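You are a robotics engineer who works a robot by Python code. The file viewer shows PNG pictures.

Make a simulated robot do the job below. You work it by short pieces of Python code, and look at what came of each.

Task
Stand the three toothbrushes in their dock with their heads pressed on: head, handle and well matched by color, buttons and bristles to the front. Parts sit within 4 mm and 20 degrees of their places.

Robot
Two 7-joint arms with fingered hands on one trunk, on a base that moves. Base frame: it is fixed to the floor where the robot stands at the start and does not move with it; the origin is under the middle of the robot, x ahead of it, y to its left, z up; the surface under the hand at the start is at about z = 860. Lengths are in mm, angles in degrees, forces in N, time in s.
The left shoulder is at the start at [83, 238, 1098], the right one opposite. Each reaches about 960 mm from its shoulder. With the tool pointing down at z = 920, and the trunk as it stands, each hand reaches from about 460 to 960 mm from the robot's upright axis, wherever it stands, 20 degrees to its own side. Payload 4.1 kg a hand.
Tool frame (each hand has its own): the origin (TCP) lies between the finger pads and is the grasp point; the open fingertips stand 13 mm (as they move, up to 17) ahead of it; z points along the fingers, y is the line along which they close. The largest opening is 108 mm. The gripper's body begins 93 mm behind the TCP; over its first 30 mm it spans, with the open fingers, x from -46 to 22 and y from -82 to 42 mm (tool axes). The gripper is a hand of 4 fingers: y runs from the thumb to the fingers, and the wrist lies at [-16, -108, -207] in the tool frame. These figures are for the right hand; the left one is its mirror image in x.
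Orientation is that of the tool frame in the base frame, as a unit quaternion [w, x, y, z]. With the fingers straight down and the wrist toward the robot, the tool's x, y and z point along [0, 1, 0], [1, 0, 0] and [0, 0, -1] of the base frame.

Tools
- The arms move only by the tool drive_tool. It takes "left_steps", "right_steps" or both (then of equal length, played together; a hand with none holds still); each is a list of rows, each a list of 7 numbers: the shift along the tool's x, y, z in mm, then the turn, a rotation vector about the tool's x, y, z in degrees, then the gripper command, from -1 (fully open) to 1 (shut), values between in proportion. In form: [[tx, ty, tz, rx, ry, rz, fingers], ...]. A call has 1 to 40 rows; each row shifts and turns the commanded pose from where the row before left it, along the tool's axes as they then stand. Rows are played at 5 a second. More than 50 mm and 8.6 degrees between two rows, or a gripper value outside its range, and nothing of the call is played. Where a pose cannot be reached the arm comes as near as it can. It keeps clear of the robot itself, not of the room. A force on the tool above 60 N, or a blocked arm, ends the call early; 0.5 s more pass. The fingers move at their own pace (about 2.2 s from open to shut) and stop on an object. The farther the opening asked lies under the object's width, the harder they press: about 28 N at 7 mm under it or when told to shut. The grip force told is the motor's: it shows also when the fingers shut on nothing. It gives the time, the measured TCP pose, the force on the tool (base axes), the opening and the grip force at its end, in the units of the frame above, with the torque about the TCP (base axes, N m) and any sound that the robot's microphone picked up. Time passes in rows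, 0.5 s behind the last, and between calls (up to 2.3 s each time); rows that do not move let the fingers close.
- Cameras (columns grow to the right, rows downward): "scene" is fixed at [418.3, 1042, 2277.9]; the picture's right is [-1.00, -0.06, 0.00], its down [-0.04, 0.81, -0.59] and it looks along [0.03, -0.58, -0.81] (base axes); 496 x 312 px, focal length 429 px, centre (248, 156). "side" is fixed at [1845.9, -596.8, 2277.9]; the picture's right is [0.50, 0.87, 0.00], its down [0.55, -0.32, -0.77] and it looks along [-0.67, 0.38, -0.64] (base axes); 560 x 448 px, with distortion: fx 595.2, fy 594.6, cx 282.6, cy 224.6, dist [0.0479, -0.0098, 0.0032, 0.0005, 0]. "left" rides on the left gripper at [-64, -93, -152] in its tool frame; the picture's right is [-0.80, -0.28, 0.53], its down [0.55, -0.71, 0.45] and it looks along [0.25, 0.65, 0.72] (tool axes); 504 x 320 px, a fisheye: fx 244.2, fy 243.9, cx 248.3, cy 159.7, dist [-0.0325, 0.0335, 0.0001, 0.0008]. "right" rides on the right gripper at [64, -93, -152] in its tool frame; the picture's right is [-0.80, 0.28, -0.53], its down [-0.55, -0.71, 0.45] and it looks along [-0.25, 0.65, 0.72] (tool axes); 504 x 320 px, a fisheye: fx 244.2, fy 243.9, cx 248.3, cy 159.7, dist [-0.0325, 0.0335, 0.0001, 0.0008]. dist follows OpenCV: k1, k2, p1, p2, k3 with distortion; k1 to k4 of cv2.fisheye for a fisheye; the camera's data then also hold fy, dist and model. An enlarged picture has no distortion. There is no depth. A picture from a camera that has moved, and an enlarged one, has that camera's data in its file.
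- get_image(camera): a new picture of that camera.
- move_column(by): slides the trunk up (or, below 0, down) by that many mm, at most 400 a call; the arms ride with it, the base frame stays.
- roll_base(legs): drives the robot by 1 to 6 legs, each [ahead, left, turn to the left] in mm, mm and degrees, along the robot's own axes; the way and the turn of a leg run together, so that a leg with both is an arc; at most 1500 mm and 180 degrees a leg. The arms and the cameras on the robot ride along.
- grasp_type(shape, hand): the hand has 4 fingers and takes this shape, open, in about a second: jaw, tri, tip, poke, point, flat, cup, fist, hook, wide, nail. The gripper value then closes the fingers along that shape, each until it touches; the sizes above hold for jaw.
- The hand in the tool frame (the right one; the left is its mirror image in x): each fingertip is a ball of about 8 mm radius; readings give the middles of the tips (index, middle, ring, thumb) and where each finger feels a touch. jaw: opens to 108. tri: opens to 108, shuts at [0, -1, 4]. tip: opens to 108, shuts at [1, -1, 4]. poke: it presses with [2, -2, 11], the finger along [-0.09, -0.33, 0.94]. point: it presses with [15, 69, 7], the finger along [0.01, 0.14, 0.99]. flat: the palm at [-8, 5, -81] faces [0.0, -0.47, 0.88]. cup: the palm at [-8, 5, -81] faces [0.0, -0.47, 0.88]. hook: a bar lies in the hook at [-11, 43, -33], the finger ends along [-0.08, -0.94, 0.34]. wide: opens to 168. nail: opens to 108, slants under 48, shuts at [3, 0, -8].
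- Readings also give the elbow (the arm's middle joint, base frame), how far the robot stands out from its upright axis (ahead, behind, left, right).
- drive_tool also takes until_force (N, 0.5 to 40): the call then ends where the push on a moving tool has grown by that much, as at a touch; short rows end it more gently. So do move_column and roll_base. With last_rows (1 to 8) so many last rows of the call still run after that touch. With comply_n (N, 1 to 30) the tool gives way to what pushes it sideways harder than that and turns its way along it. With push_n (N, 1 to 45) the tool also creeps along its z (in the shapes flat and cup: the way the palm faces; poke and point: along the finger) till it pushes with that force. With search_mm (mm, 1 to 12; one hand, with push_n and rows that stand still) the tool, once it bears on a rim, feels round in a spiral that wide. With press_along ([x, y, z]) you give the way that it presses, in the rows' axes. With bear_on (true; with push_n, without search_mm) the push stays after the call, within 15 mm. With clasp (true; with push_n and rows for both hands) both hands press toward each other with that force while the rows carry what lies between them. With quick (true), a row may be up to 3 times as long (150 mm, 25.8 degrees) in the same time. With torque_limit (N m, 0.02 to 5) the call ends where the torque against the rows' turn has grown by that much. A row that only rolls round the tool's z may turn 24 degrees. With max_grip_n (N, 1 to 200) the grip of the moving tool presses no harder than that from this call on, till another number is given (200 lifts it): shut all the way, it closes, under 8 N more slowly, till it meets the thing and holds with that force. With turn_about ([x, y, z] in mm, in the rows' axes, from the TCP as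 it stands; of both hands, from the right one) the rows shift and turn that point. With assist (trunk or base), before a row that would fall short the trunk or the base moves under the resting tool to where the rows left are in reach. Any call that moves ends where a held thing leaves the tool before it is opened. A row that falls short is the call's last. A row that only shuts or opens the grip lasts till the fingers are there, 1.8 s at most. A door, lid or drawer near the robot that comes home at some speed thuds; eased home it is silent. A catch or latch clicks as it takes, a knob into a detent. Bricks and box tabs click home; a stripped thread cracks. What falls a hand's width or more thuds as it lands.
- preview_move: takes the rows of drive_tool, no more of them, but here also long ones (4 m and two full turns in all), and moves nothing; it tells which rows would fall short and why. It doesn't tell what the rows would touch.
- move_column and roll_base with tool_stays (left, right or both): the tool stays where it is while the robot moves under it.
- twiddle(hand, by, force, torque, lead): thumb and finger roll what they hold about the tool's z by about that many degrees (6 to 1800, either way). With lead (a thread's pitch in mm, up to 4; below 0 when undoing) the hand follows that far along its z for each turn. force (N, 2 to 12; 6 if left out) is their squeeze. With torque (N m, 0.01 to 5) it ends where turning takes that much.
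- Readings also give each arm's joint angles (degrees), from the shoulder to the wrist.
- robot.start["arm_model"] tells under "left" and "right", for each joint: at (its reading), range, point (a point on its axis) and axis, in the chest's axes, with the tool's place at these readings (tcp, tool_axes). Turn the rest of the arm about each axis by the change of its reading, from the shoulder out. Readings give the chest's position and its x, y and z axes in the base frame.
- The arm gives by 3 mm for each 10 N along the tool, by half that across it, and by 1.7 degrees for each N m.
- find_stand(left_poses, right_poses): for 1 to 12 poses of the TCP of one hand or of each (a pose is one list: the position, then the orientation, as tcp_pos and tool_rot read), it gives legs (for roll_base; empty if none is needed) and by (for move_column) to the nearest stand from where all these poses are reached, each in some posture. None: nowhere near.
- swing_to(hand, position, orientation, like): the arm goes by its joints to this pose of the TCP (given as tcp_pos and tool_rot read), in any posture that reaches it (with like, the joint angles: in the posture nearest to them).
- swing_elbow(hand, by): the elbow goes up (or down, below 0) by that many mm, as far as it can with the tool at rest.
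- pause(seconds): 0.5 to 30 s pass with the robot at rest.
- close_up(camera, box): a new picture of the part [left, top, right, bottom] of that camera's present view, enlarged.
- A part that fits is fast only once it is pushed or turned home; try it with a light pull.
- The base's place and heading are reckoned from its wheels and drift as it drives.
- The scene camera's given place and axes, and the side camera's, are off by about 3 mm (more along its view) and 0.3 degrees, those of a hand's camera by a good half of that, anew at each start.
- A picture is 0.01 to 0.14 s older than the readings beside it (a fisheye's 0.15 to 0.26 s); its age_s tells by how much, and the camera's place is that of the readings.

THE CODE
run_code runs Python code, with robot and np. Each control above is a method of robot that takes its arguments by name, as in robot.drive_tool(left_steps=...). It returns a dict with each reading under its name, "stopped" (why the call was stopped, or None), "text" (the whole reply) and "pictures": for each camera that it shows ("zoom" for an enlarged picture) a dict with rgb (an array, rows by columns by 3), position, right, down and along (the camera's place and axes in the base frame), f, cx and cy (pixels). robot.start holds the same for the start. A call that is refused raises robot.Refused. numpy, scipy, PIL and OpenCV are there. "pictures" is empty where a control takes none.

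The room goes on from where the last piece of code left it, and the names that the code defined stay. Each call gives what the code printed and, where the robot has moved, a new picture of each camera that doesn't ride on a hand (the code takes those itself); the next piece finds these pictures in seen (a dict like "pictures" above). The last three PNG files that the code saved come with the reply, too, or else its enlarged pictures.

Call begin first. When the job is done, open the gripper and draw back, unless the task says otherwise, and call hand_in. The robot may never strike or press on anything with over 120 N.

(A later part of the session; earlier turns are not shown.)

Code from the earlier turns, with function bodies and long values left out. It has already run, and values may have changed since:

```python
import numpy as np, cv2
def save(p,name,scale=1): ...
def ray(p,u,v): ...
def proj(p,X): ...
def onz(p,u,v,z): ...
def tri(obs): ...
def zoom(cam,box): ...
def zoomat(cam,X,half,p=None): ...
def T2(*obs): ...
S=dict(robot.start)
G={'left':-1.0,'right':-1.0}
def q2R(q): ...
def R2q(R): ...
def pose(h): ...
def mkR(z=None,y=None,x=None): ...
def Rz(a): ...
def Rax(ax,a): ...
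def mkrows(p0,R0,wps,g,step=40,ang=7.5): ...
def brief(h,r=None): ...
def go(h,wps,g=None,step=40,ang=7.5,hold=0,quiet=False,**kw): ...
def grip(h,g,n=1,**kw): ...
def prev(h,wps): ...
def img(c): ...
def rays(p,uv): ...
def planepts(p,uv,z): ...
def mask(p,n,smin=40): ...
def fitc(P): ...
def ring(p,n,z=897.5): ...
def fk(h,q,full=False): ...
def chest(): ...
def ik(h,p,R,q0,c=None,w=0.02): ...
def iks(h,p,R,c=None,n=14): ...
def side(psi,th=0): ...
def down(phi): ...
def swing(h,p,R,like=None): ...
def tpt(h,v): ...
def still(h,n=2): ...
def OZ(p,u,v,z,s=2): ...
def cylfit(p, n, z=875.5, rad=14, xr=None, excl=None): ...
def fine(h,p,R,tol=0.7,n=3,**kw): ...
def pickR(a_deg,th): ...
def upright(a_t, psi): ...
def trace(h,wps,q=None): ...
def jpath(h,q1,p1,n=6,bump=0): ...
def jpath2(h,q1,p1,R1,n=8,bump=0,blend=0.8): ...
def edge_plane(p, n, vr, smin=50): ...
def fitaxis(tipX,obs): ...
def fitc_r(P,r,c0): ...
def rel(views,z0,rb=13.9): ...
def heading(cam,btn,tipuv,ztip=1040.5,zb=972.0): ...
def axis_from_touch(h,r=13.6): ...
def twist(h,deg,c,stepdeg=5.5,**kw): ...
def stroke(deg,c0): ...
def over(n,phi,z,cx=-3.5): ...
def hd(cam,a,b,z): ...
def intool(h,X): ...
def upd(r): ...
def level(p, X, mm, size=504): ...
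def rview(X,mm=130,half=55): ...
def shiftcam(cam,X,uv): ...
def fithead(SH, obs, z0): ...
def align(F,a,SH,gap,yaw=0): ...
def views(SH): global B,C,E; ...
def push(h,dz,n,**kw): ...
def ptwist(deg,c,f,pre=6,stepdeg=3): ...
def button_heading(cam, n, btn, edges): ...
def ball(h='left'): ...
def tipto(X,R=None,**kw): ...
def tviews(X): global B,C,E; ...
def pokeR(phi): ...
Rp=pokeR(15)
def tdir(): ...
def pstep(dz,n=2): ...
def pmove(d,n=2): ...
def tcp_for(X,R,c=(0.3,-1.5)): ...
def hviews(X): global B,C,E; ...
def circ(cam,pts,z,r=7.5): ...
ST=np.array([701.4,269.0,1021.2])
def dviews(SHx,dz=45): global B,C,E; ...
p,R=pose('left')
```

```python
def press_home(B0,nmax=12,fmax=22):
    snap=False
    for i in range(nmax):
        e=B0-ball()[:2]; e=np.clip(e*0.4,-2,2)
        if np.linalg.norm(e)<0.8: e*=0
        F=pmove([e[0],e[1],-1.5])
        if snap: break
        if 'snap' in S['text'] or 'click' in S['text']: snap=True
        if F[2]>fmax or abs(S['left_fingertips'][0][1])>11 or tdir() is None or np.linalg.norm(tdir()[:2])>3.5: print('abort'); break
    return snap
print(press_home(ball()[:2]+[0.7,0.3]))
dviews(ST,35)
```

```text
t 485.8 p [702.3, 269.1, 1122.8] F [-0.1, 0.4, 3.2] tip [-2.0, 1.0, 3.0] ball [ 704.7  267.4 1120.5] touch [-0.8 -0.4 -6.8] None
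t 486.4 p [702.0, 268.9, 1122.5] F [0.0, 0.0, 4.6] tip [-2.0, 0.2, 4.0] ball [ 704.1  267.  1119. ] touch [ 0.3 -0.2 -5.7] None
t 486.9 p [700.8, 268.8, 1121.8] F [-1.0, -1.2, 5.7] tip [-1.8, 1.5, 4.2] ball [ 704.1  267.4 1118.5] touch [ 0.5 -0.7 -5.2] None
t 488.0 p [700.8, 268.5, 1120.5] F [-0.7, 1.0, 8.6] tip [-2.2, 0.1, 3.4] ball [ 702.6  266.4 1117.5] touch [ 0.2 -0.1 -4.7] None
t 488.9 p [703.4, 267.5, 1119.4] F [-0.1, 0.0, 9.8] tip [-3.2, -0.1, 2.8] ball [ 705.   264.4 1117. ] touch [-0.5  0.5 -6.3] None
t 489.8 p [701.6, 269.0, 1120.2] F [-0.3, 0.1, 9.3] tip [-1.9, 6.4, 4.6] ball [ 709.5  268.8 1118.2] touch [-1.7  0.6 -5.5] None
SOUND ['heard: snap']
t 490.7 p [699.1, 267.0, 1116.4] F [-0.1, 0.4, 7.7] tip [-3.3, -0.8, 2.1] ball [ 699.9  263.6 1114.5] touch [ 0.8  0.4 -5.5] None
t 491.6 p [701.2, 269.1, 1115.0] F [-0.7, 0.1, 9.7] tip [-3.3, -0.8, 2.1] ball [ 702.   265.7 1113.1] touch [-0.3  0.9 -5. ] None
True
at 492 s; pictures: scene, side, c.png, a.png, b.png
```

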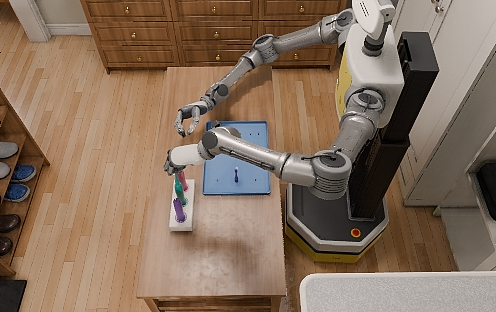

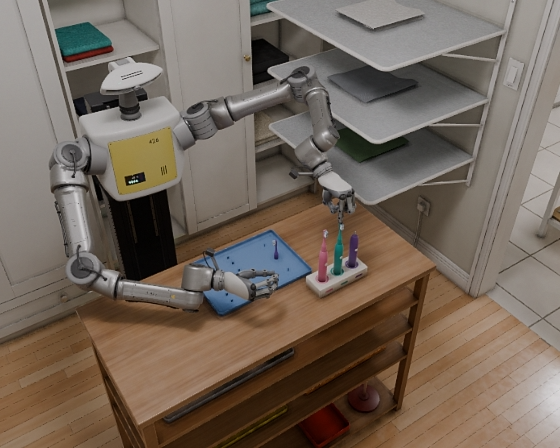

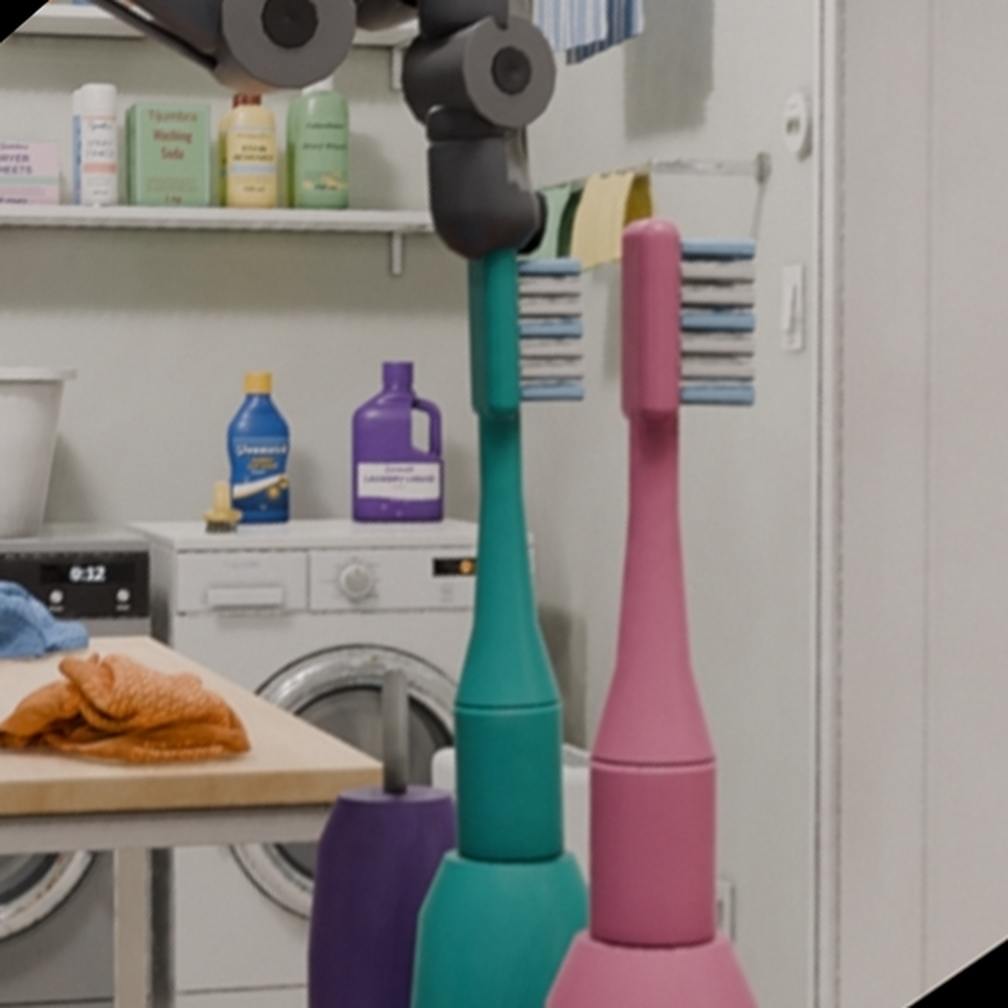

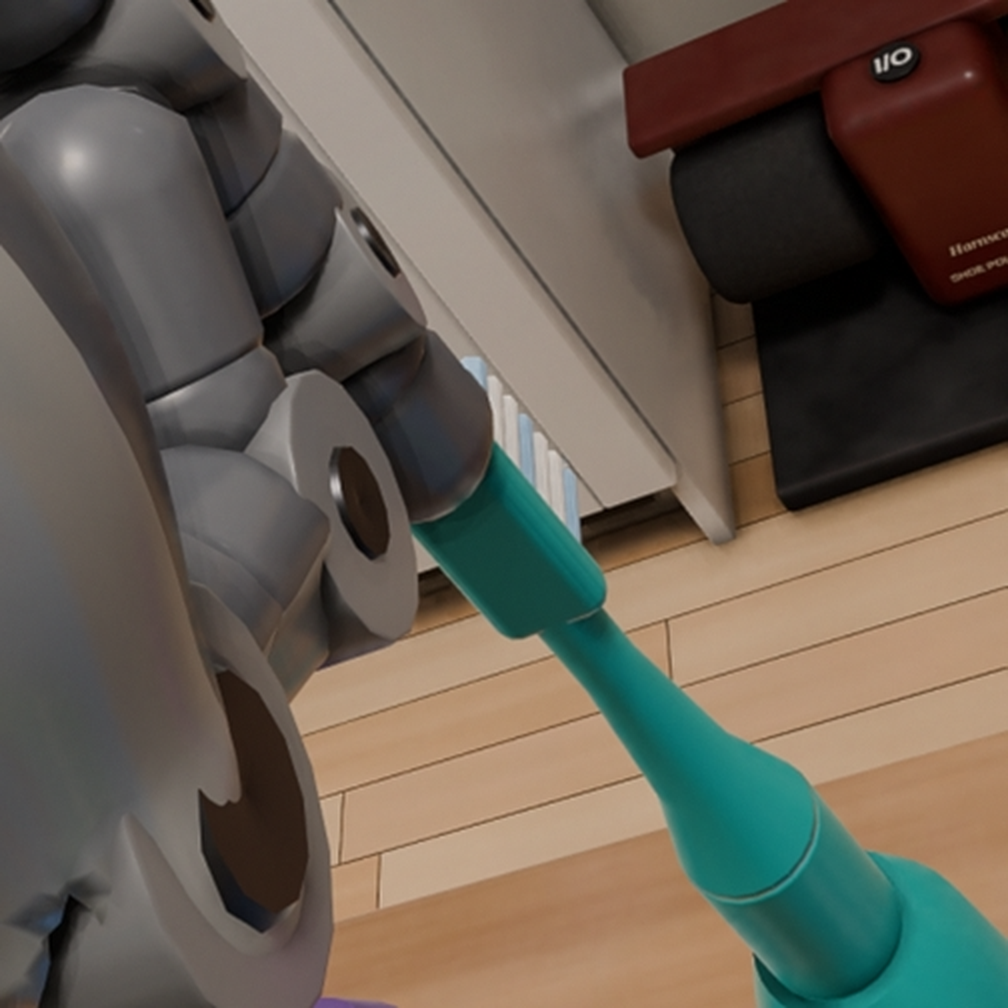

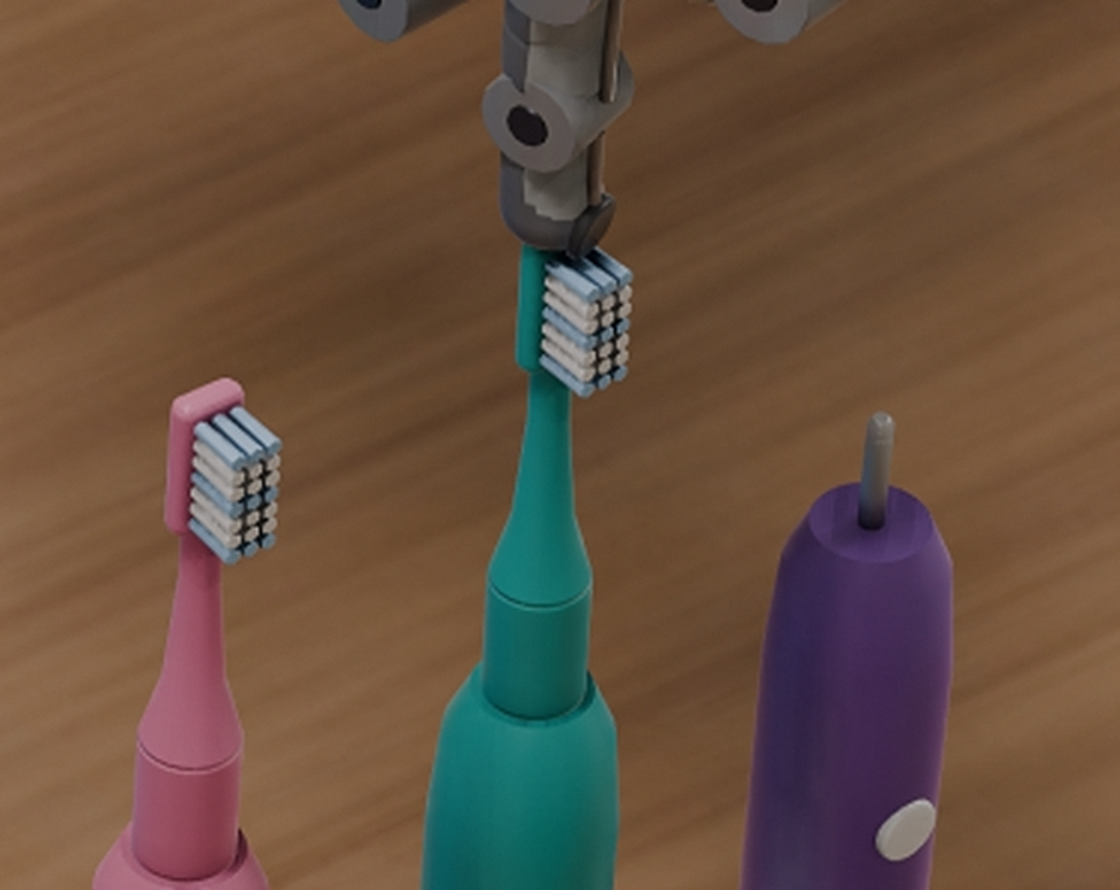

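```python
pmove([0,0,8],4)
p,R=pose('left')
go('left',[(p+[0,0,45],R)],step=15)
go('left',[(np.array([600,230,1165]),down(10))],step=25,ang=5)
upd(robot.grasp_type(shape='tri',hand='left')); G['left']=-1
grip('left',0.16,1,max_grip_n=6)
print(S['left_joint angles'], S["left joints allow a turn about the tool's z of"] if "left joints allow a turn about the tool's z of" in S['text'] else '')
print([ (j['range']) for j in robot.start['arm_model']['left']['joints']] if 'joints' in robot.start['arm_model']['left'] else robot.start['arm_model']['left'])
HP=np.array([514.3,143.0]); SP=np.array([697.3,329.9,1021.2])
for ph in (-10,-25,-40,-55):
    r=prev('left',[(np.array([*HP,1050]),down(10)),(np.array([*HP,1000]),down(ph)),(np.array([*HP,881]),down(ph))]); print('pick',ph,r['text'][:200].replace('\n',' | '))
for ph in (45,55,65,75,85):
    r=prev('left',[(np.array([700,330,1140]),down(30)),(np.array([700,330,1140]),down(ph)),(np.array([700,330,1044]),down(ph))]); print('place',ph,r['text'][:200].replace('\n',' | '))
C=zoomat('side',ST+[0,0,0],45); save(C,'b.png',2)
```

```text
t 492.9 p [701.2, 270.8, 1118.3] F [0.1, 0.4, 0.9] tip [-1.9, 4.7, 4.7] ball [ 707.5  270.2 1115.6] touch None None
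left t 494.0 p [ 700.3  269.8 1162.4] z [0.342, -0.002, -0.94] y [0.909, 0.255, 0.33] F [0.2, -0.8, -0.1] T [0.01, -0.02, 0.0] w 0.0 gf 0.0 stop None
left t 495.5 p [ 602.2  230.5 1163.6] z [0.0, -0.003, -1.0] y [0.984, 0.176, -0.0] F [-0.7, 0.3, 0.5] T [-0.01, 0.06, 0.01] w 0.0 gf 0.0 stop None
left t 498.4 p [ 601.2  230.3 1164.4] z [-0.001, -0.002, -1.0] y [0.984, 0.176, -0.002] F [-0.1, -1.1, -0.1] T [-0.01, 0.03, -0.01] w 45.2 gf 0.0 stop None
[109.2, 92.8, -95.0, 101.5, -91.6, 65.8, -136.7] [20.0, -330.0]
{'at': [36.69, 96.69, 6.25, 120.08, 95.06, -92.41, 40.56], 'range': [[-66.0, 170.0], [-23.0, 147.0], [-147.0, 147.0], [2.0, 144.0], [-164.0, 164.0], [-115.0, 115.0], [-172.0, 172.0]], 'point': [[66.0, 164.1, 0.8], [79.0, 236.4, 5.0], [91.4, 349.3, 22.6], [143.5, 606.8, 84.3], [219.0, 562.0, 150.9], [382.5, 465.4, 287.2], [415.9, 465.4, 243.4]], 'axis': [[0.0011, -0.9549, -0.2968], [0.7997, -0.1774, 0.5736], [-0.1083, -0.9823, -0.1528], [0.674, 0.0404, -0.7376], [-0.578, 0.6506, -0.4925], [-0.5177, -0.7589, -0.395], [-0.6059, -0.0007, 0.7955]], 'slides': [False, False, False, False, False, False, False], 'tcp': [491.8, 449.4, 80.8], 'tool_axes': [[0.0005, 1.0, 0.0013], [1.0, -0.0005, 0.0052], [0.0052, 0.0012, -1.0]]}
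pick -10 every row is in reach | left fingertips at the last pose, as now bent (base frame): [[543.0, 128.0, 878.0], [546.0, 147.0, 878.0], [512.0, 170.0, 941.0], [485.0, 150.0, 879.0]]
pick -25 every row is in reach | left fingertips at the last pose, as now bent (base frame): [[539.0, 121.0, 878.0], [547.0, 139.0, 878.0], [519.0, 170.0, 941.0], [488.0, 158.0, 879.0]]
pick -40 left hand would fall short: row 2, 3 (row 2: joint 7 at its end (1 is at the shoulder); short by 7.0 mm and 7.0 degrees; another posture of the arm reaches the last pose; with assist the robot looks f
pick -55 left hand would fall short: row 3, 4 (row 3: joint 7 at its end (1 is at the shoulder); short by 17.0 mm and 22.0 degrees; another posture of the arm reaches the last pose; with assist the robot looks
place 45 every row is in reach | left fingertips at the last pose, as now bent (base frame): [[728.0, 344.0, 1041.0], [714.0, 358.0, 1041.0], [675.0, 343.0, 1104.0], [676.0, 310.0, 1042.0]]
place 55 every row is in reach | left fingertips at the last pose, as now bent (base frame): [[725.0, 349.0, 1041.0], [709.0, 360.0, 1041.0], [673.0, 338.0, 1104.0], [680.0, 306.0, 1042.0]]
place 65 every row is in reach | left fingertips at the last pose, as now bent (base frame): [[721.0, 353.0, 1041.0], [704.0, 361.0, 1041.0], [672.0, 334.0, 1104.0], [684.0, 303.0, 1042.0]]
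place 75 every row is in reach | left fingertips at the last pose, as now bent (base frame): [[717.0, 356.0, 1041.0], [698.0, 361.0, 1041.0], [672.0, 329.0, 1104.0], [689.0, 300.0, 1042.0]]
place 85 every row is in reach | left fingertips at the last pose, as now bent (base frame): [[712.0, 359.0, 1041.0], [693.0, 360.0, 1041.0], [673.0, 324.0, 1104.0], [695.0, 299.0, 1042.0]]
at 498 s; pictures: scene, side, b.png
```

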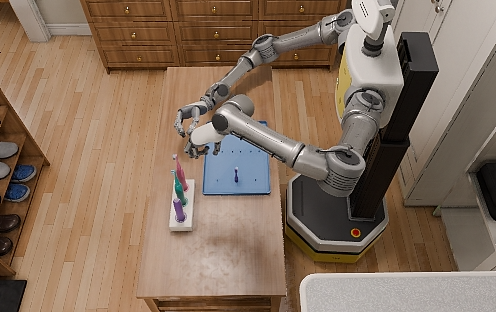

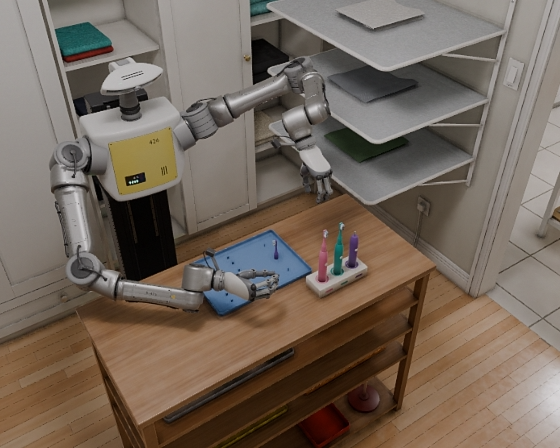

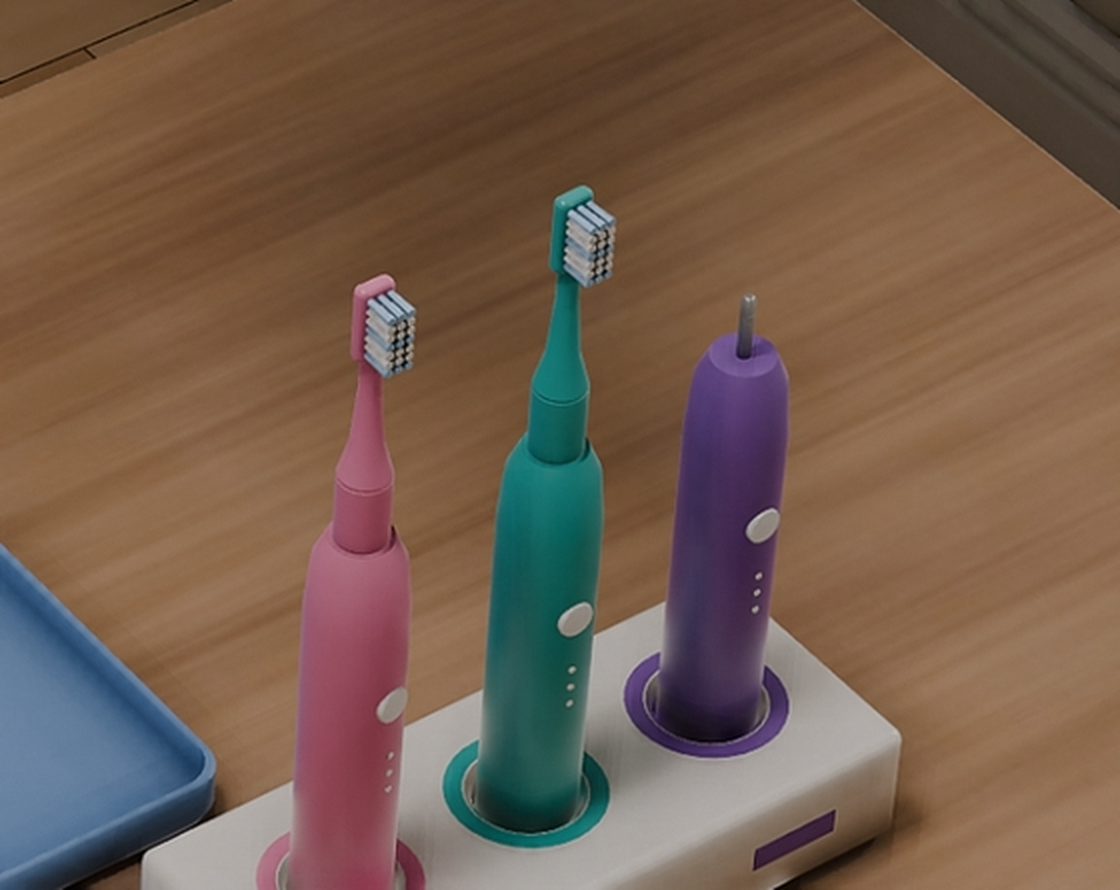

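```python
Rg=down(-18)
P=tcp_for([*HP,968],Rg)
go('left',[(np.array([*HP,1060]),down(5)),(P+[0,0,30],Rg),(P,Rg)],step=20,ang=5,hold=1)
print(S['left_joint angles'],S['left_elbow'],S['left_fingertips'])
B=zoomat('left',tpt('left',[0,0,35]),70); save(B,'a.png',2)
C=zoomat('side',[512,143,925],30); save(C,'b.png',2)
```

```text
left t 502.0 p [516.4 142.2 970. ] z [-0.001, -0.006, -1.0] y [0.953, -0.303, 0.001] F [0.7, -0.3, 0.3] T [0.0, 0.01, 0.01] w 45.1 gf 0.0 stop None
[94.6, 91.6, -104.2, 123.3, -109.9, 37.9, -134.4] [225.5, 420.1, 1326.4] [[-8.8, 29.9, 4.7], [9.8, 29.9, 3.9], [27.1, -8.1, -58.5], [2.9, -30.4, 2.7]]
at 502 s; pictures: scene, side, a.png, b.png
```

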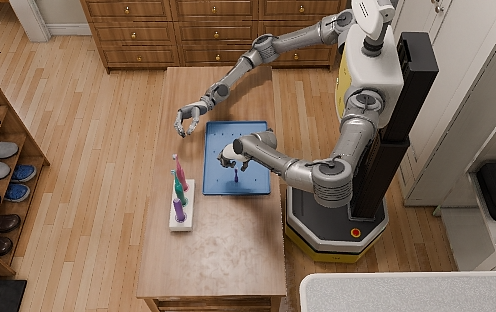

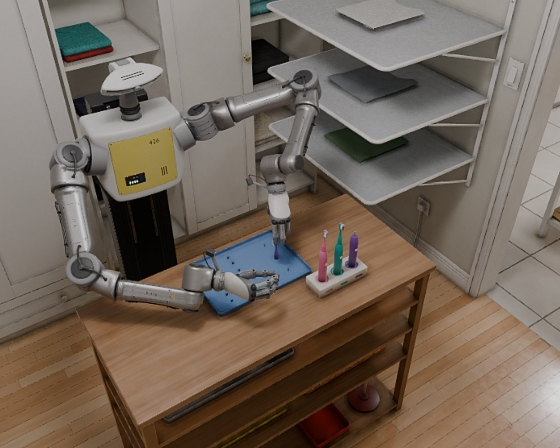

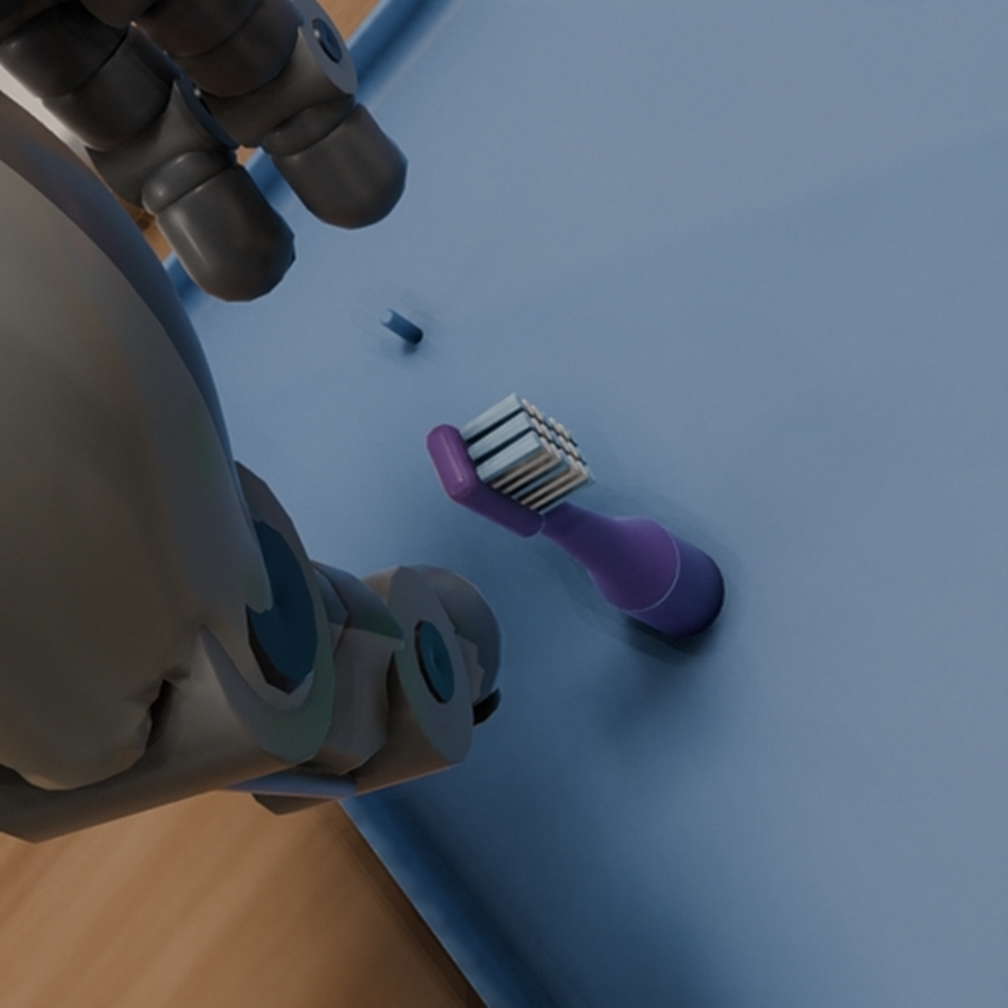

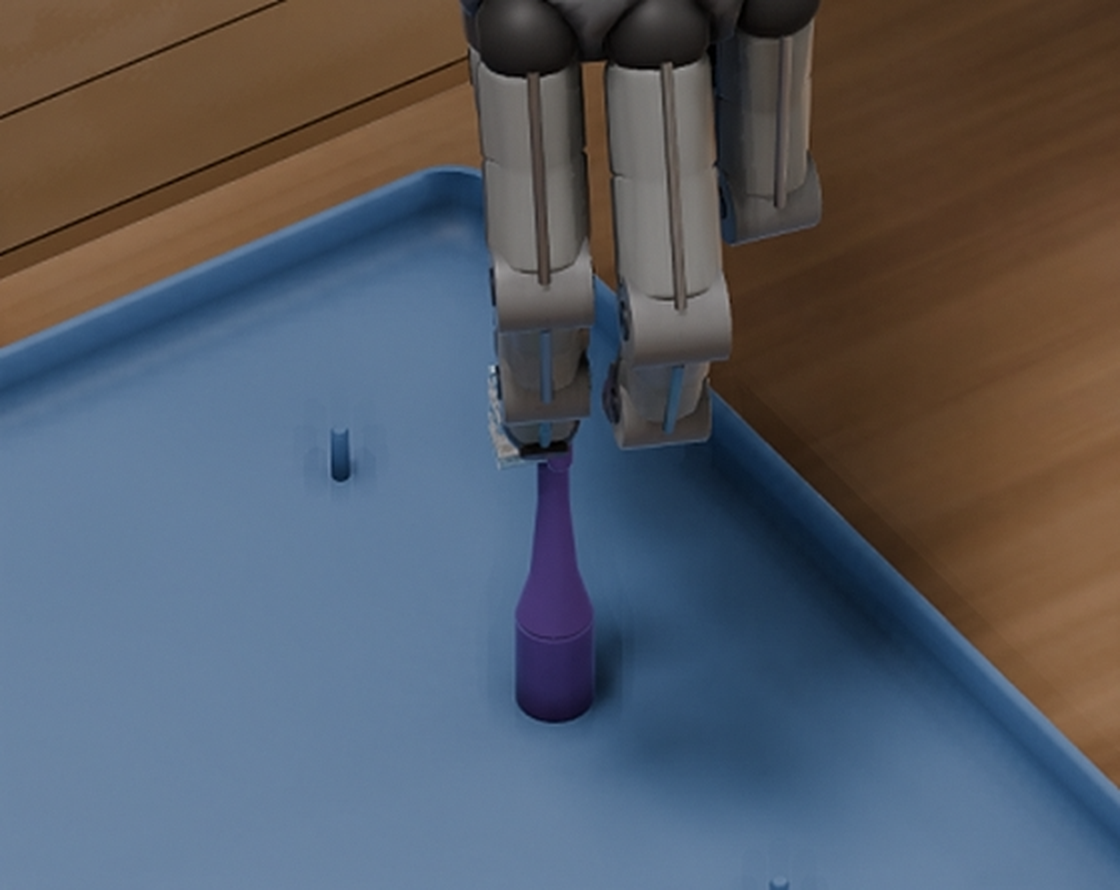

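```python
s1,e=circ(B,[(671,535),(680,560),(674,587),(655,606),(630,613)],883.5); print('seam',s1,e,intool('left',s1))
s2,e=circ(B,[(712,560),(724,590),(716,618),(698,634),(675,638)],862.5); print('base',s2,e,intool('left',s2))
HA=(s1[:2]+s2[:2])/2
assert np.linalg.norm(HA-HP)<5
go('left',[(tcp_for([*HA,950],Rg),Rg),(tcp_for([*HA,905],Rg),Rg)],step=8,until_force=3)
if not S['stopped']:
    go('left',[(tcp_for([*HA,881.5],Rg),Rg)],step=5,until_force=3)
if not S['stopped']:
    grip('left',0.5,1)
print(S.get('left_touch'),S['left_fingertips'], intool('left',[*HA,881]))
B=zoomat('left',tpt('left',[0,0,-5]),50); save(B,'a.png',2)
C=zoomat('side',[512,143,905],30); save(C,'b.png',2)
```

```text
seam [514.8 142.4 883.5] [-0.1  0.1  0.1 -0.1  0. ] [ 0.2 -1.7 86.5]
base [515.1 142.7 862.5] [-0.   0.1 -0.  -0.   0. ] [  0.7  -1.5 107.5]
left t 505.0 p [517.1 141.5 903.2] z [-0.002, 0.003, -1.0] y [0.95, -0.313, -0.003] F [-0.1, 0.2, 0.3] T [-0.01, -0.02, 0.03] w 45.1 gf 0.1 stop None
left t 506.4 p [516.4 142.5 882.1] z [0.006, 0.002, -1.0] y [0.95, -0.313, 0.005] F [-0.8, 0.7, 0.6] T [0.0, 0.01, -0.01] w 45.1 gf 0.0 stop None
left t 507.7 p [516.5 142.5 882.4] z [0.005, 0.004, -1.0] y [0.95, -0.313, 0.004] F [-0.6, 0.1, 0.0] T [-0.02, 0.01, 0.0] w 26.7 gf 0.1 stop None
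None [[-9.6, 19.4, 4.7], [10.0, 20.2, 4.8], [27.1, -7.6, -61.4], [0.6, -20.7, 3.1]] [-0.5 -1.5  1.4]
at 508 s; pictures: scene, side, a.png, b.png
```

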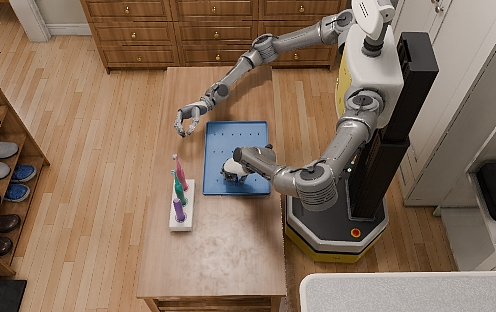

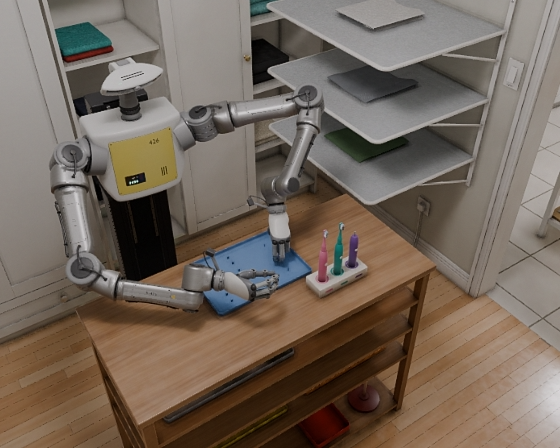

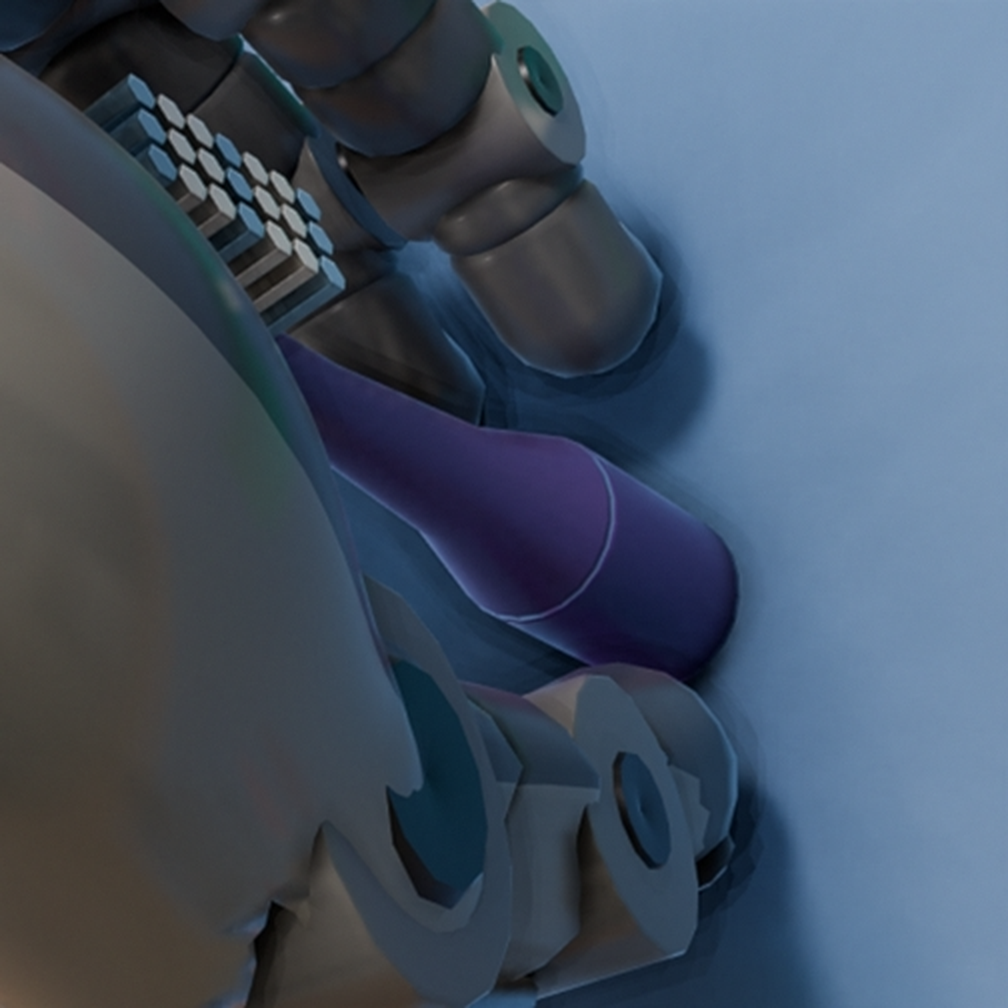

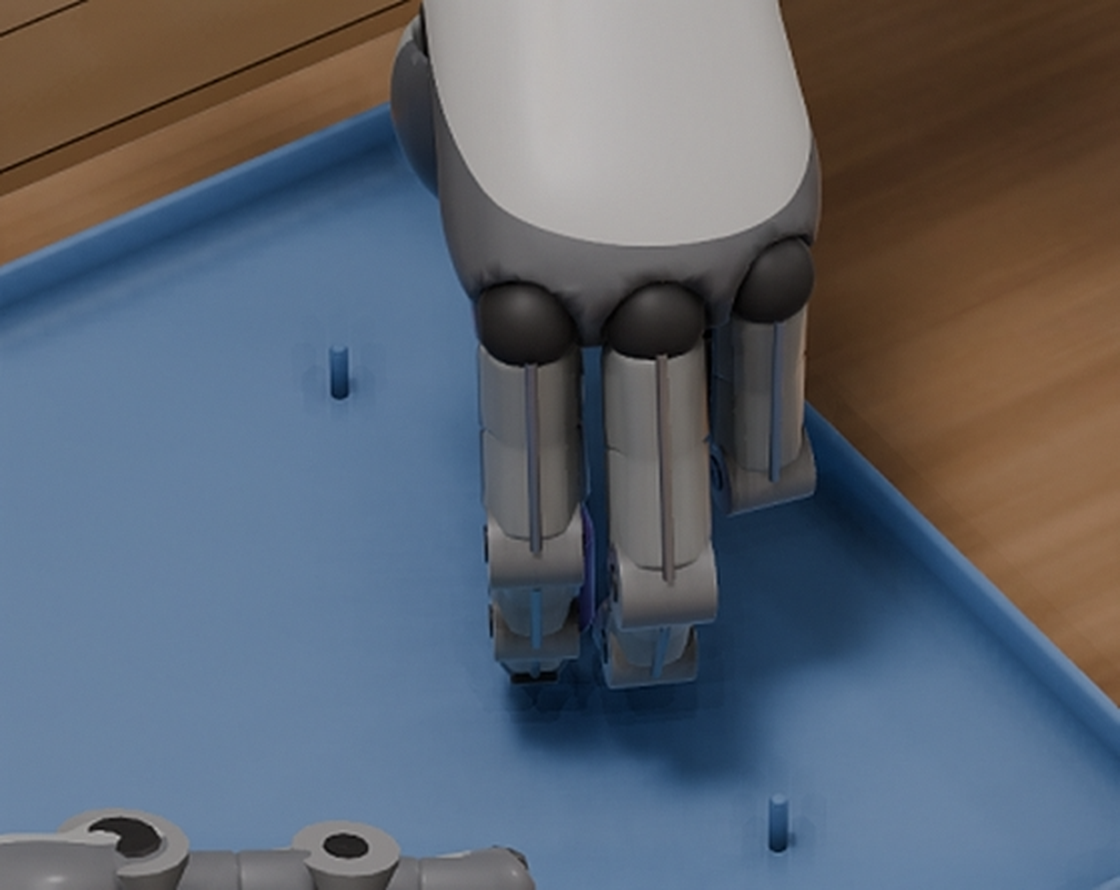

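```python
s1,e=circ(B,[(597,455),(614,505),(603,558),(570,600),(525,620)],883.5); print('seam',s1,e,intool('left',s1))
ct=intool('left',s1)
assert abs(ct[0])<1.6
grip('left',1.0,3,max_grip_n=6); print(S.get('left_touch'),S['left_fingertips'])
p,R=pose('left')
r=prev('left',[(tcp_for([*HA,882],down(ph)),down(ph)) for ph in (0,20,40,60,75)]); print(r['text'][:300])
B=zoomat('left',tpt('left',[0,0,-5]),50); save(B,'a.png',2)
```

```text
seam [514.9 143.4 883.5] [ 0.1 -0.  -0.  -0.   0.1] [ 0.4 -1.8 -1.1]
left t 509.6 p [516.5 142.3 882.6] z [0.008, 0.003, -1.0] y [0.95, -0.313, 0.006] F [-0.3, 0.2, 0.9] T [-0.03, 0.01, -0.01] w 4.6 gf 4.1 stop None
[[-6.2, 5.7, 4.9], [3.6, 3.9, 3.8], None, [-1.5, -7.7, 4.0]] [[-10.4, 8.6, 4.6], [9.2, 8.1, 4.2], [26.6, -8.3, -65.3], [-0.2, -14.1, 3.2]]
every row is in reach
left fingertips at the last pose, as now bent (base frame): [[527.0, 149.0, 877.0], [508.0, 153.0, 878.0], [487.0, 143.0, 947.0], [511.0, 130.0, 879.0]]
at 510 s; pictures: scene, side, a.png
```

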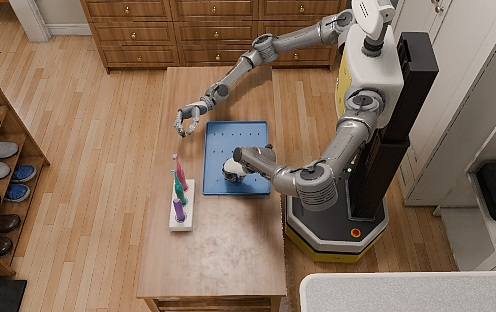

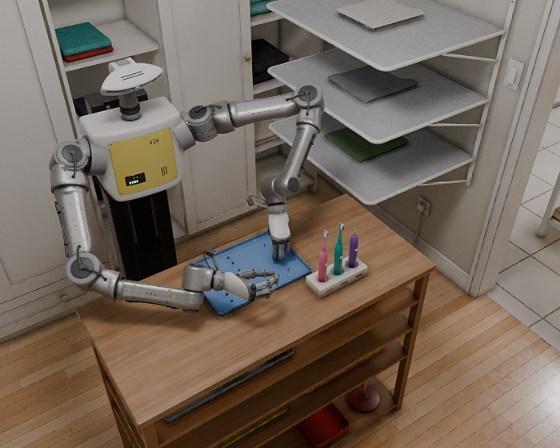

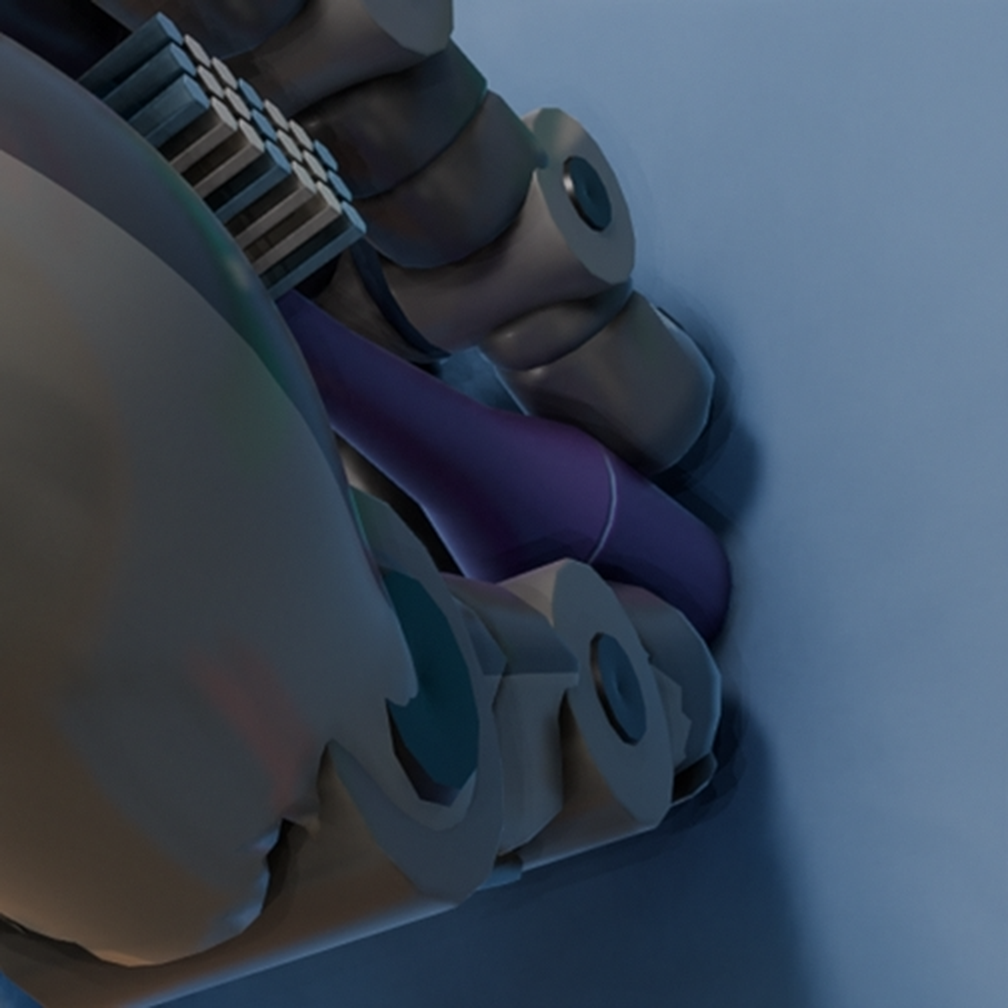

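```python
c=np.array([-0.5,-0.8])
X0=tpt('left',[*c,0]); print(X0)
for k in range(4):
    twist('left',-21,c,stepdeg=3.5); print('  axis',np.round(tpt('left',[*c,0])-X0,1),S['left_joint angles'],S['left_elbow'])
    if S['stopped'] or np.linalg.norm(S['left_contact_force'])>4: break
B=zoomat('left',tpt('left',[0,0,-5]),50); save(B,'a.png',2)
C=zoomat('side',[512,143,905],30); save(C,'b.png',2)
```

```text
[515.6 142.1 882.6]
left t 511.5 p [514.7 142.4 884.2] z [0.006, -0.003, -1.0] y [0.999, 0.048, 0.006] F [0.1, 0.9, -0.2] T [0.0, 0.02, 0.03] w 4.0 gf 5.8 stop None
  axis [-1.7 -0.2  1.6] [79.8, 81.8, -95.9, 127.3, -136.6, 55.2, -93.9] [281.5, 408.2, 1272.2]
left t 513.4 p [514.7 143.2 883.4] z [0.007, 0.0, -1.0] y [0.914, 0.407, 0.007] F [-0.2, 1.0, 1.6] T [0.02, 0.01, -0.02] w 4.1 gf 6.1 stop None
  axis [-1.4  0.3  0.8] [79.5, 75.2, -93.7, 127.6, -135.4, 73.8, -73.4] [317.5, 386.8, 1259.7]
left t 515.5 p [513.7 142.3 881.3] z [0.002, 0.004, -1.0] y [0.709, 0.705, 0.004] F [0.7, 0.0, 0.0] T [0.01, 0.01, -0.06] w 5.3 gf 5.6 stop None
  axis [-2.1 -0.7 -1.3] [78.6, 69.0, -90.8, 123.8, -128.9, 88.4, -57.2] [351.5, 363.7, 1242.8]
left t 517.4 p [513.6 142.3 882.7] z [0.006, -0.001, -1.0] y [0.409, 0.913, 0.001] F [-0.1, 0.2, 1.3] T [-0.02, 0.02, 0.0] w 4.5 gf 6.0 stop None
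  axis [-1.9 -0.7  0.1] [77.2, 63.8, -87.9, 117.6, -120.9, 98.9, -41.7] [371.9, 343.3, 1225.3]
at 517 s; pictures: scene, side, a.png, b.png
```

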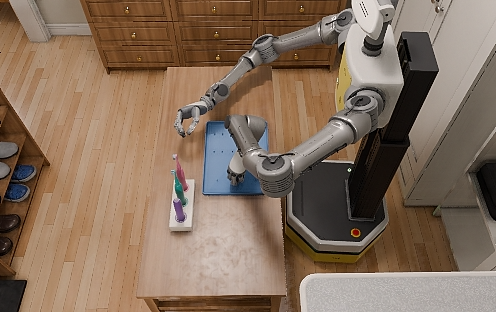

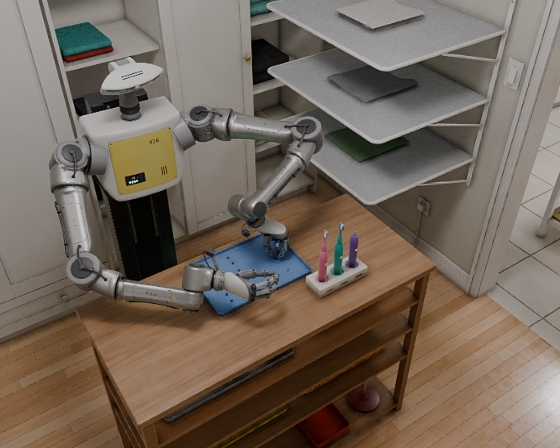

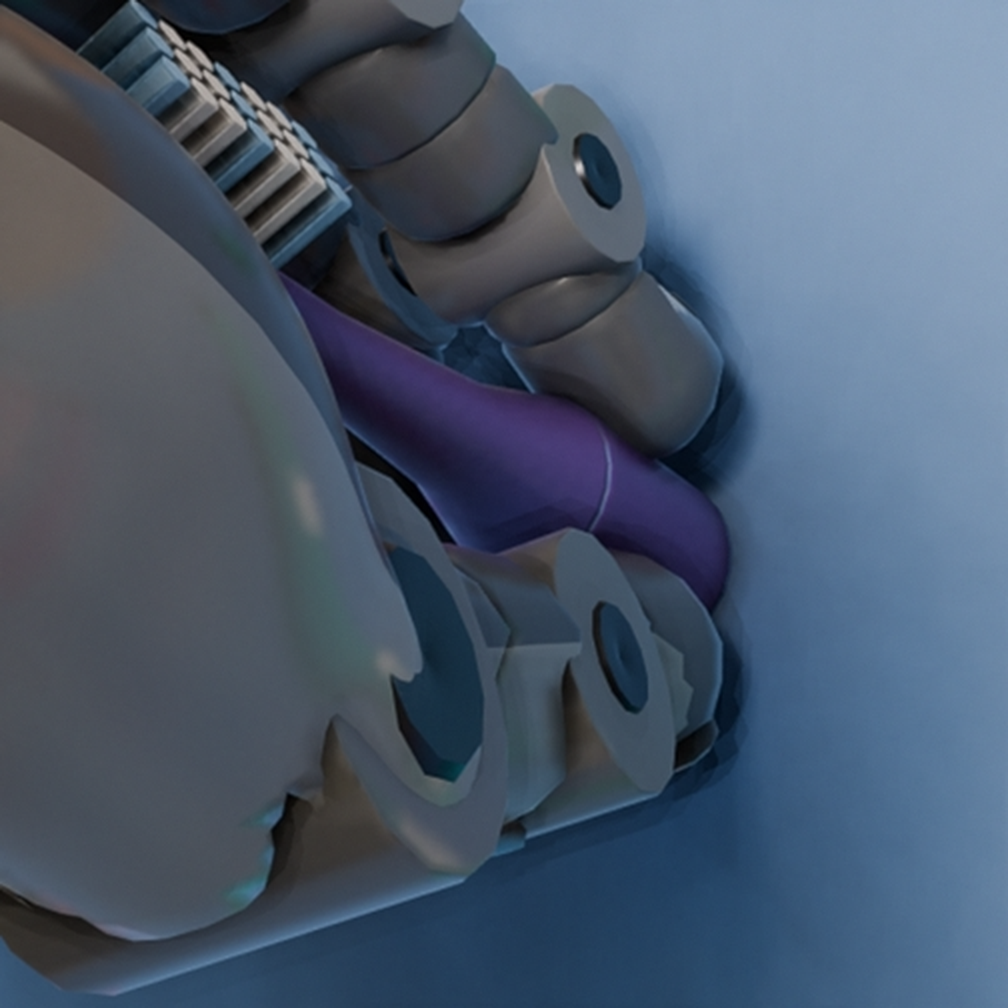

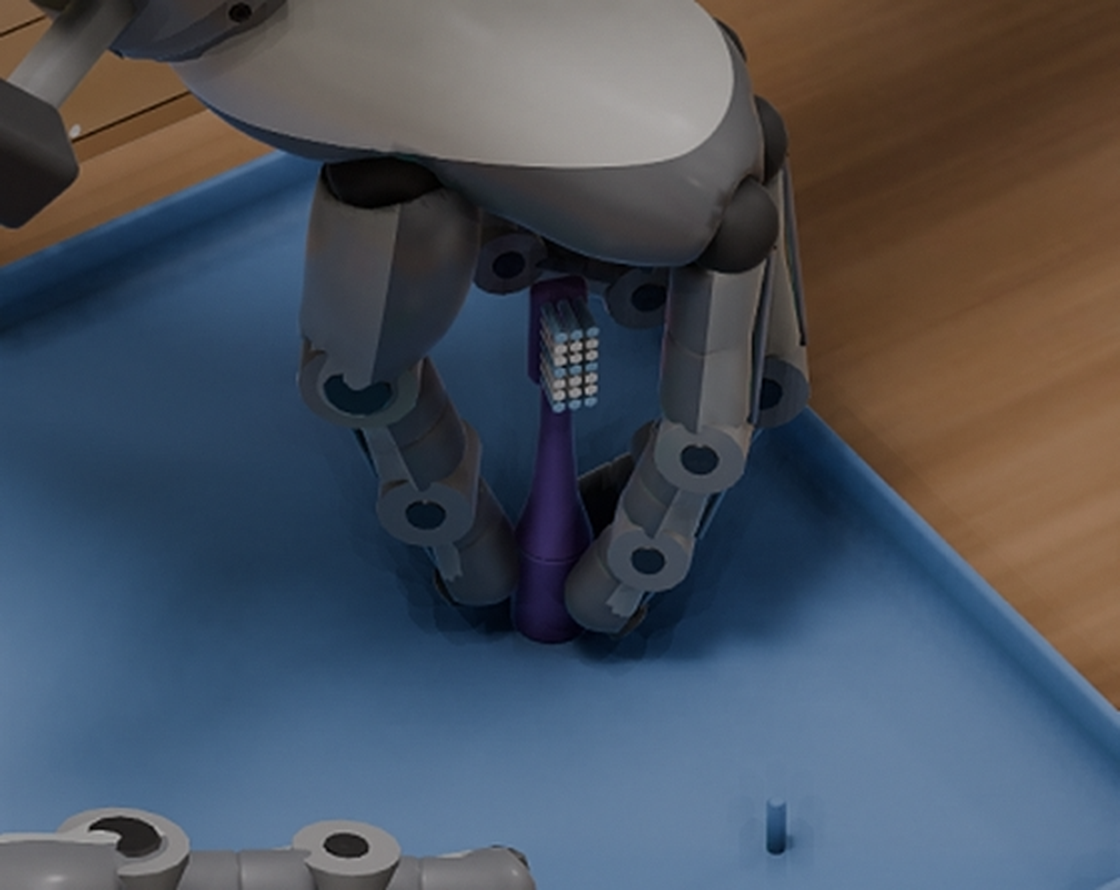

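```python
grip('left',1.0,2,max_grip_n=3)
grip('left',0.85,1); grip('left',0.7,1); grip('left',0.4,1); print(S.get('left_touch'))
twist('left',58,c,stepdeg=5); print(S.get('left_touch'),S['left_joint angles'], tpt('left',[*c,0]))
B=zoomat('left',tpt('left',[0,0,-5]),50); save(B,'a.png',2)
C=zoomat('side',[512,143,905],30); save(C,'b.png',2)
```

```text
left t 518.3 p [513.8 142.3 882.8] z [0.006, -0.001, -1.0] y [0.409, 0.913, 0.001] F [0.1, 0.1, 0.3] T [-0.02, -0.02, 0.01] w 6.0 gf 2.8 stop None
left t 518.8 p [513.7 142.3 882.8] z [0.006, -0.001, -1.0] y [0.409, 0.913, 0.001] F [-0.1, 0.3, 0.3] T [0.0, 0.0, 0.04] w 6.9 gf 0.1 stop None
left t 520.0 p [513.7 142.2 882.7] z [0.006, -0.001, -1.0] y [0.409, 0.913, 0.001] F [0.3, 0.5, -1.0] T [0.01, 0.0, 0.03] w 14.9 gf 0.1 stop None
left t 520.9 p [513.7 142.2 882.7] z [0.006, -0.001, -1.0] y [0.409, 0.913, 0.001] F [0.0, 0.2, -0.5] T [0.03, -0.04, 0.03] w 29.6 gf 0.0 stop None
None
left t 523.7 p [515.  142.3 882.6] z [0.002, 0.006, -1.0] y [0.991, 0.136, 0.003] F [-0.3, -0.2, -0.1] T [0.03, 0.0, -0.03] w 29.6 gf 0.1 stop None
None [79.9, 80.1, -95.3, 127.7, -136.7, 60.4, -88.9] [514.3 141.7 882.6]
at 524 s; pictures: scene, side, a.png, b.png
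```

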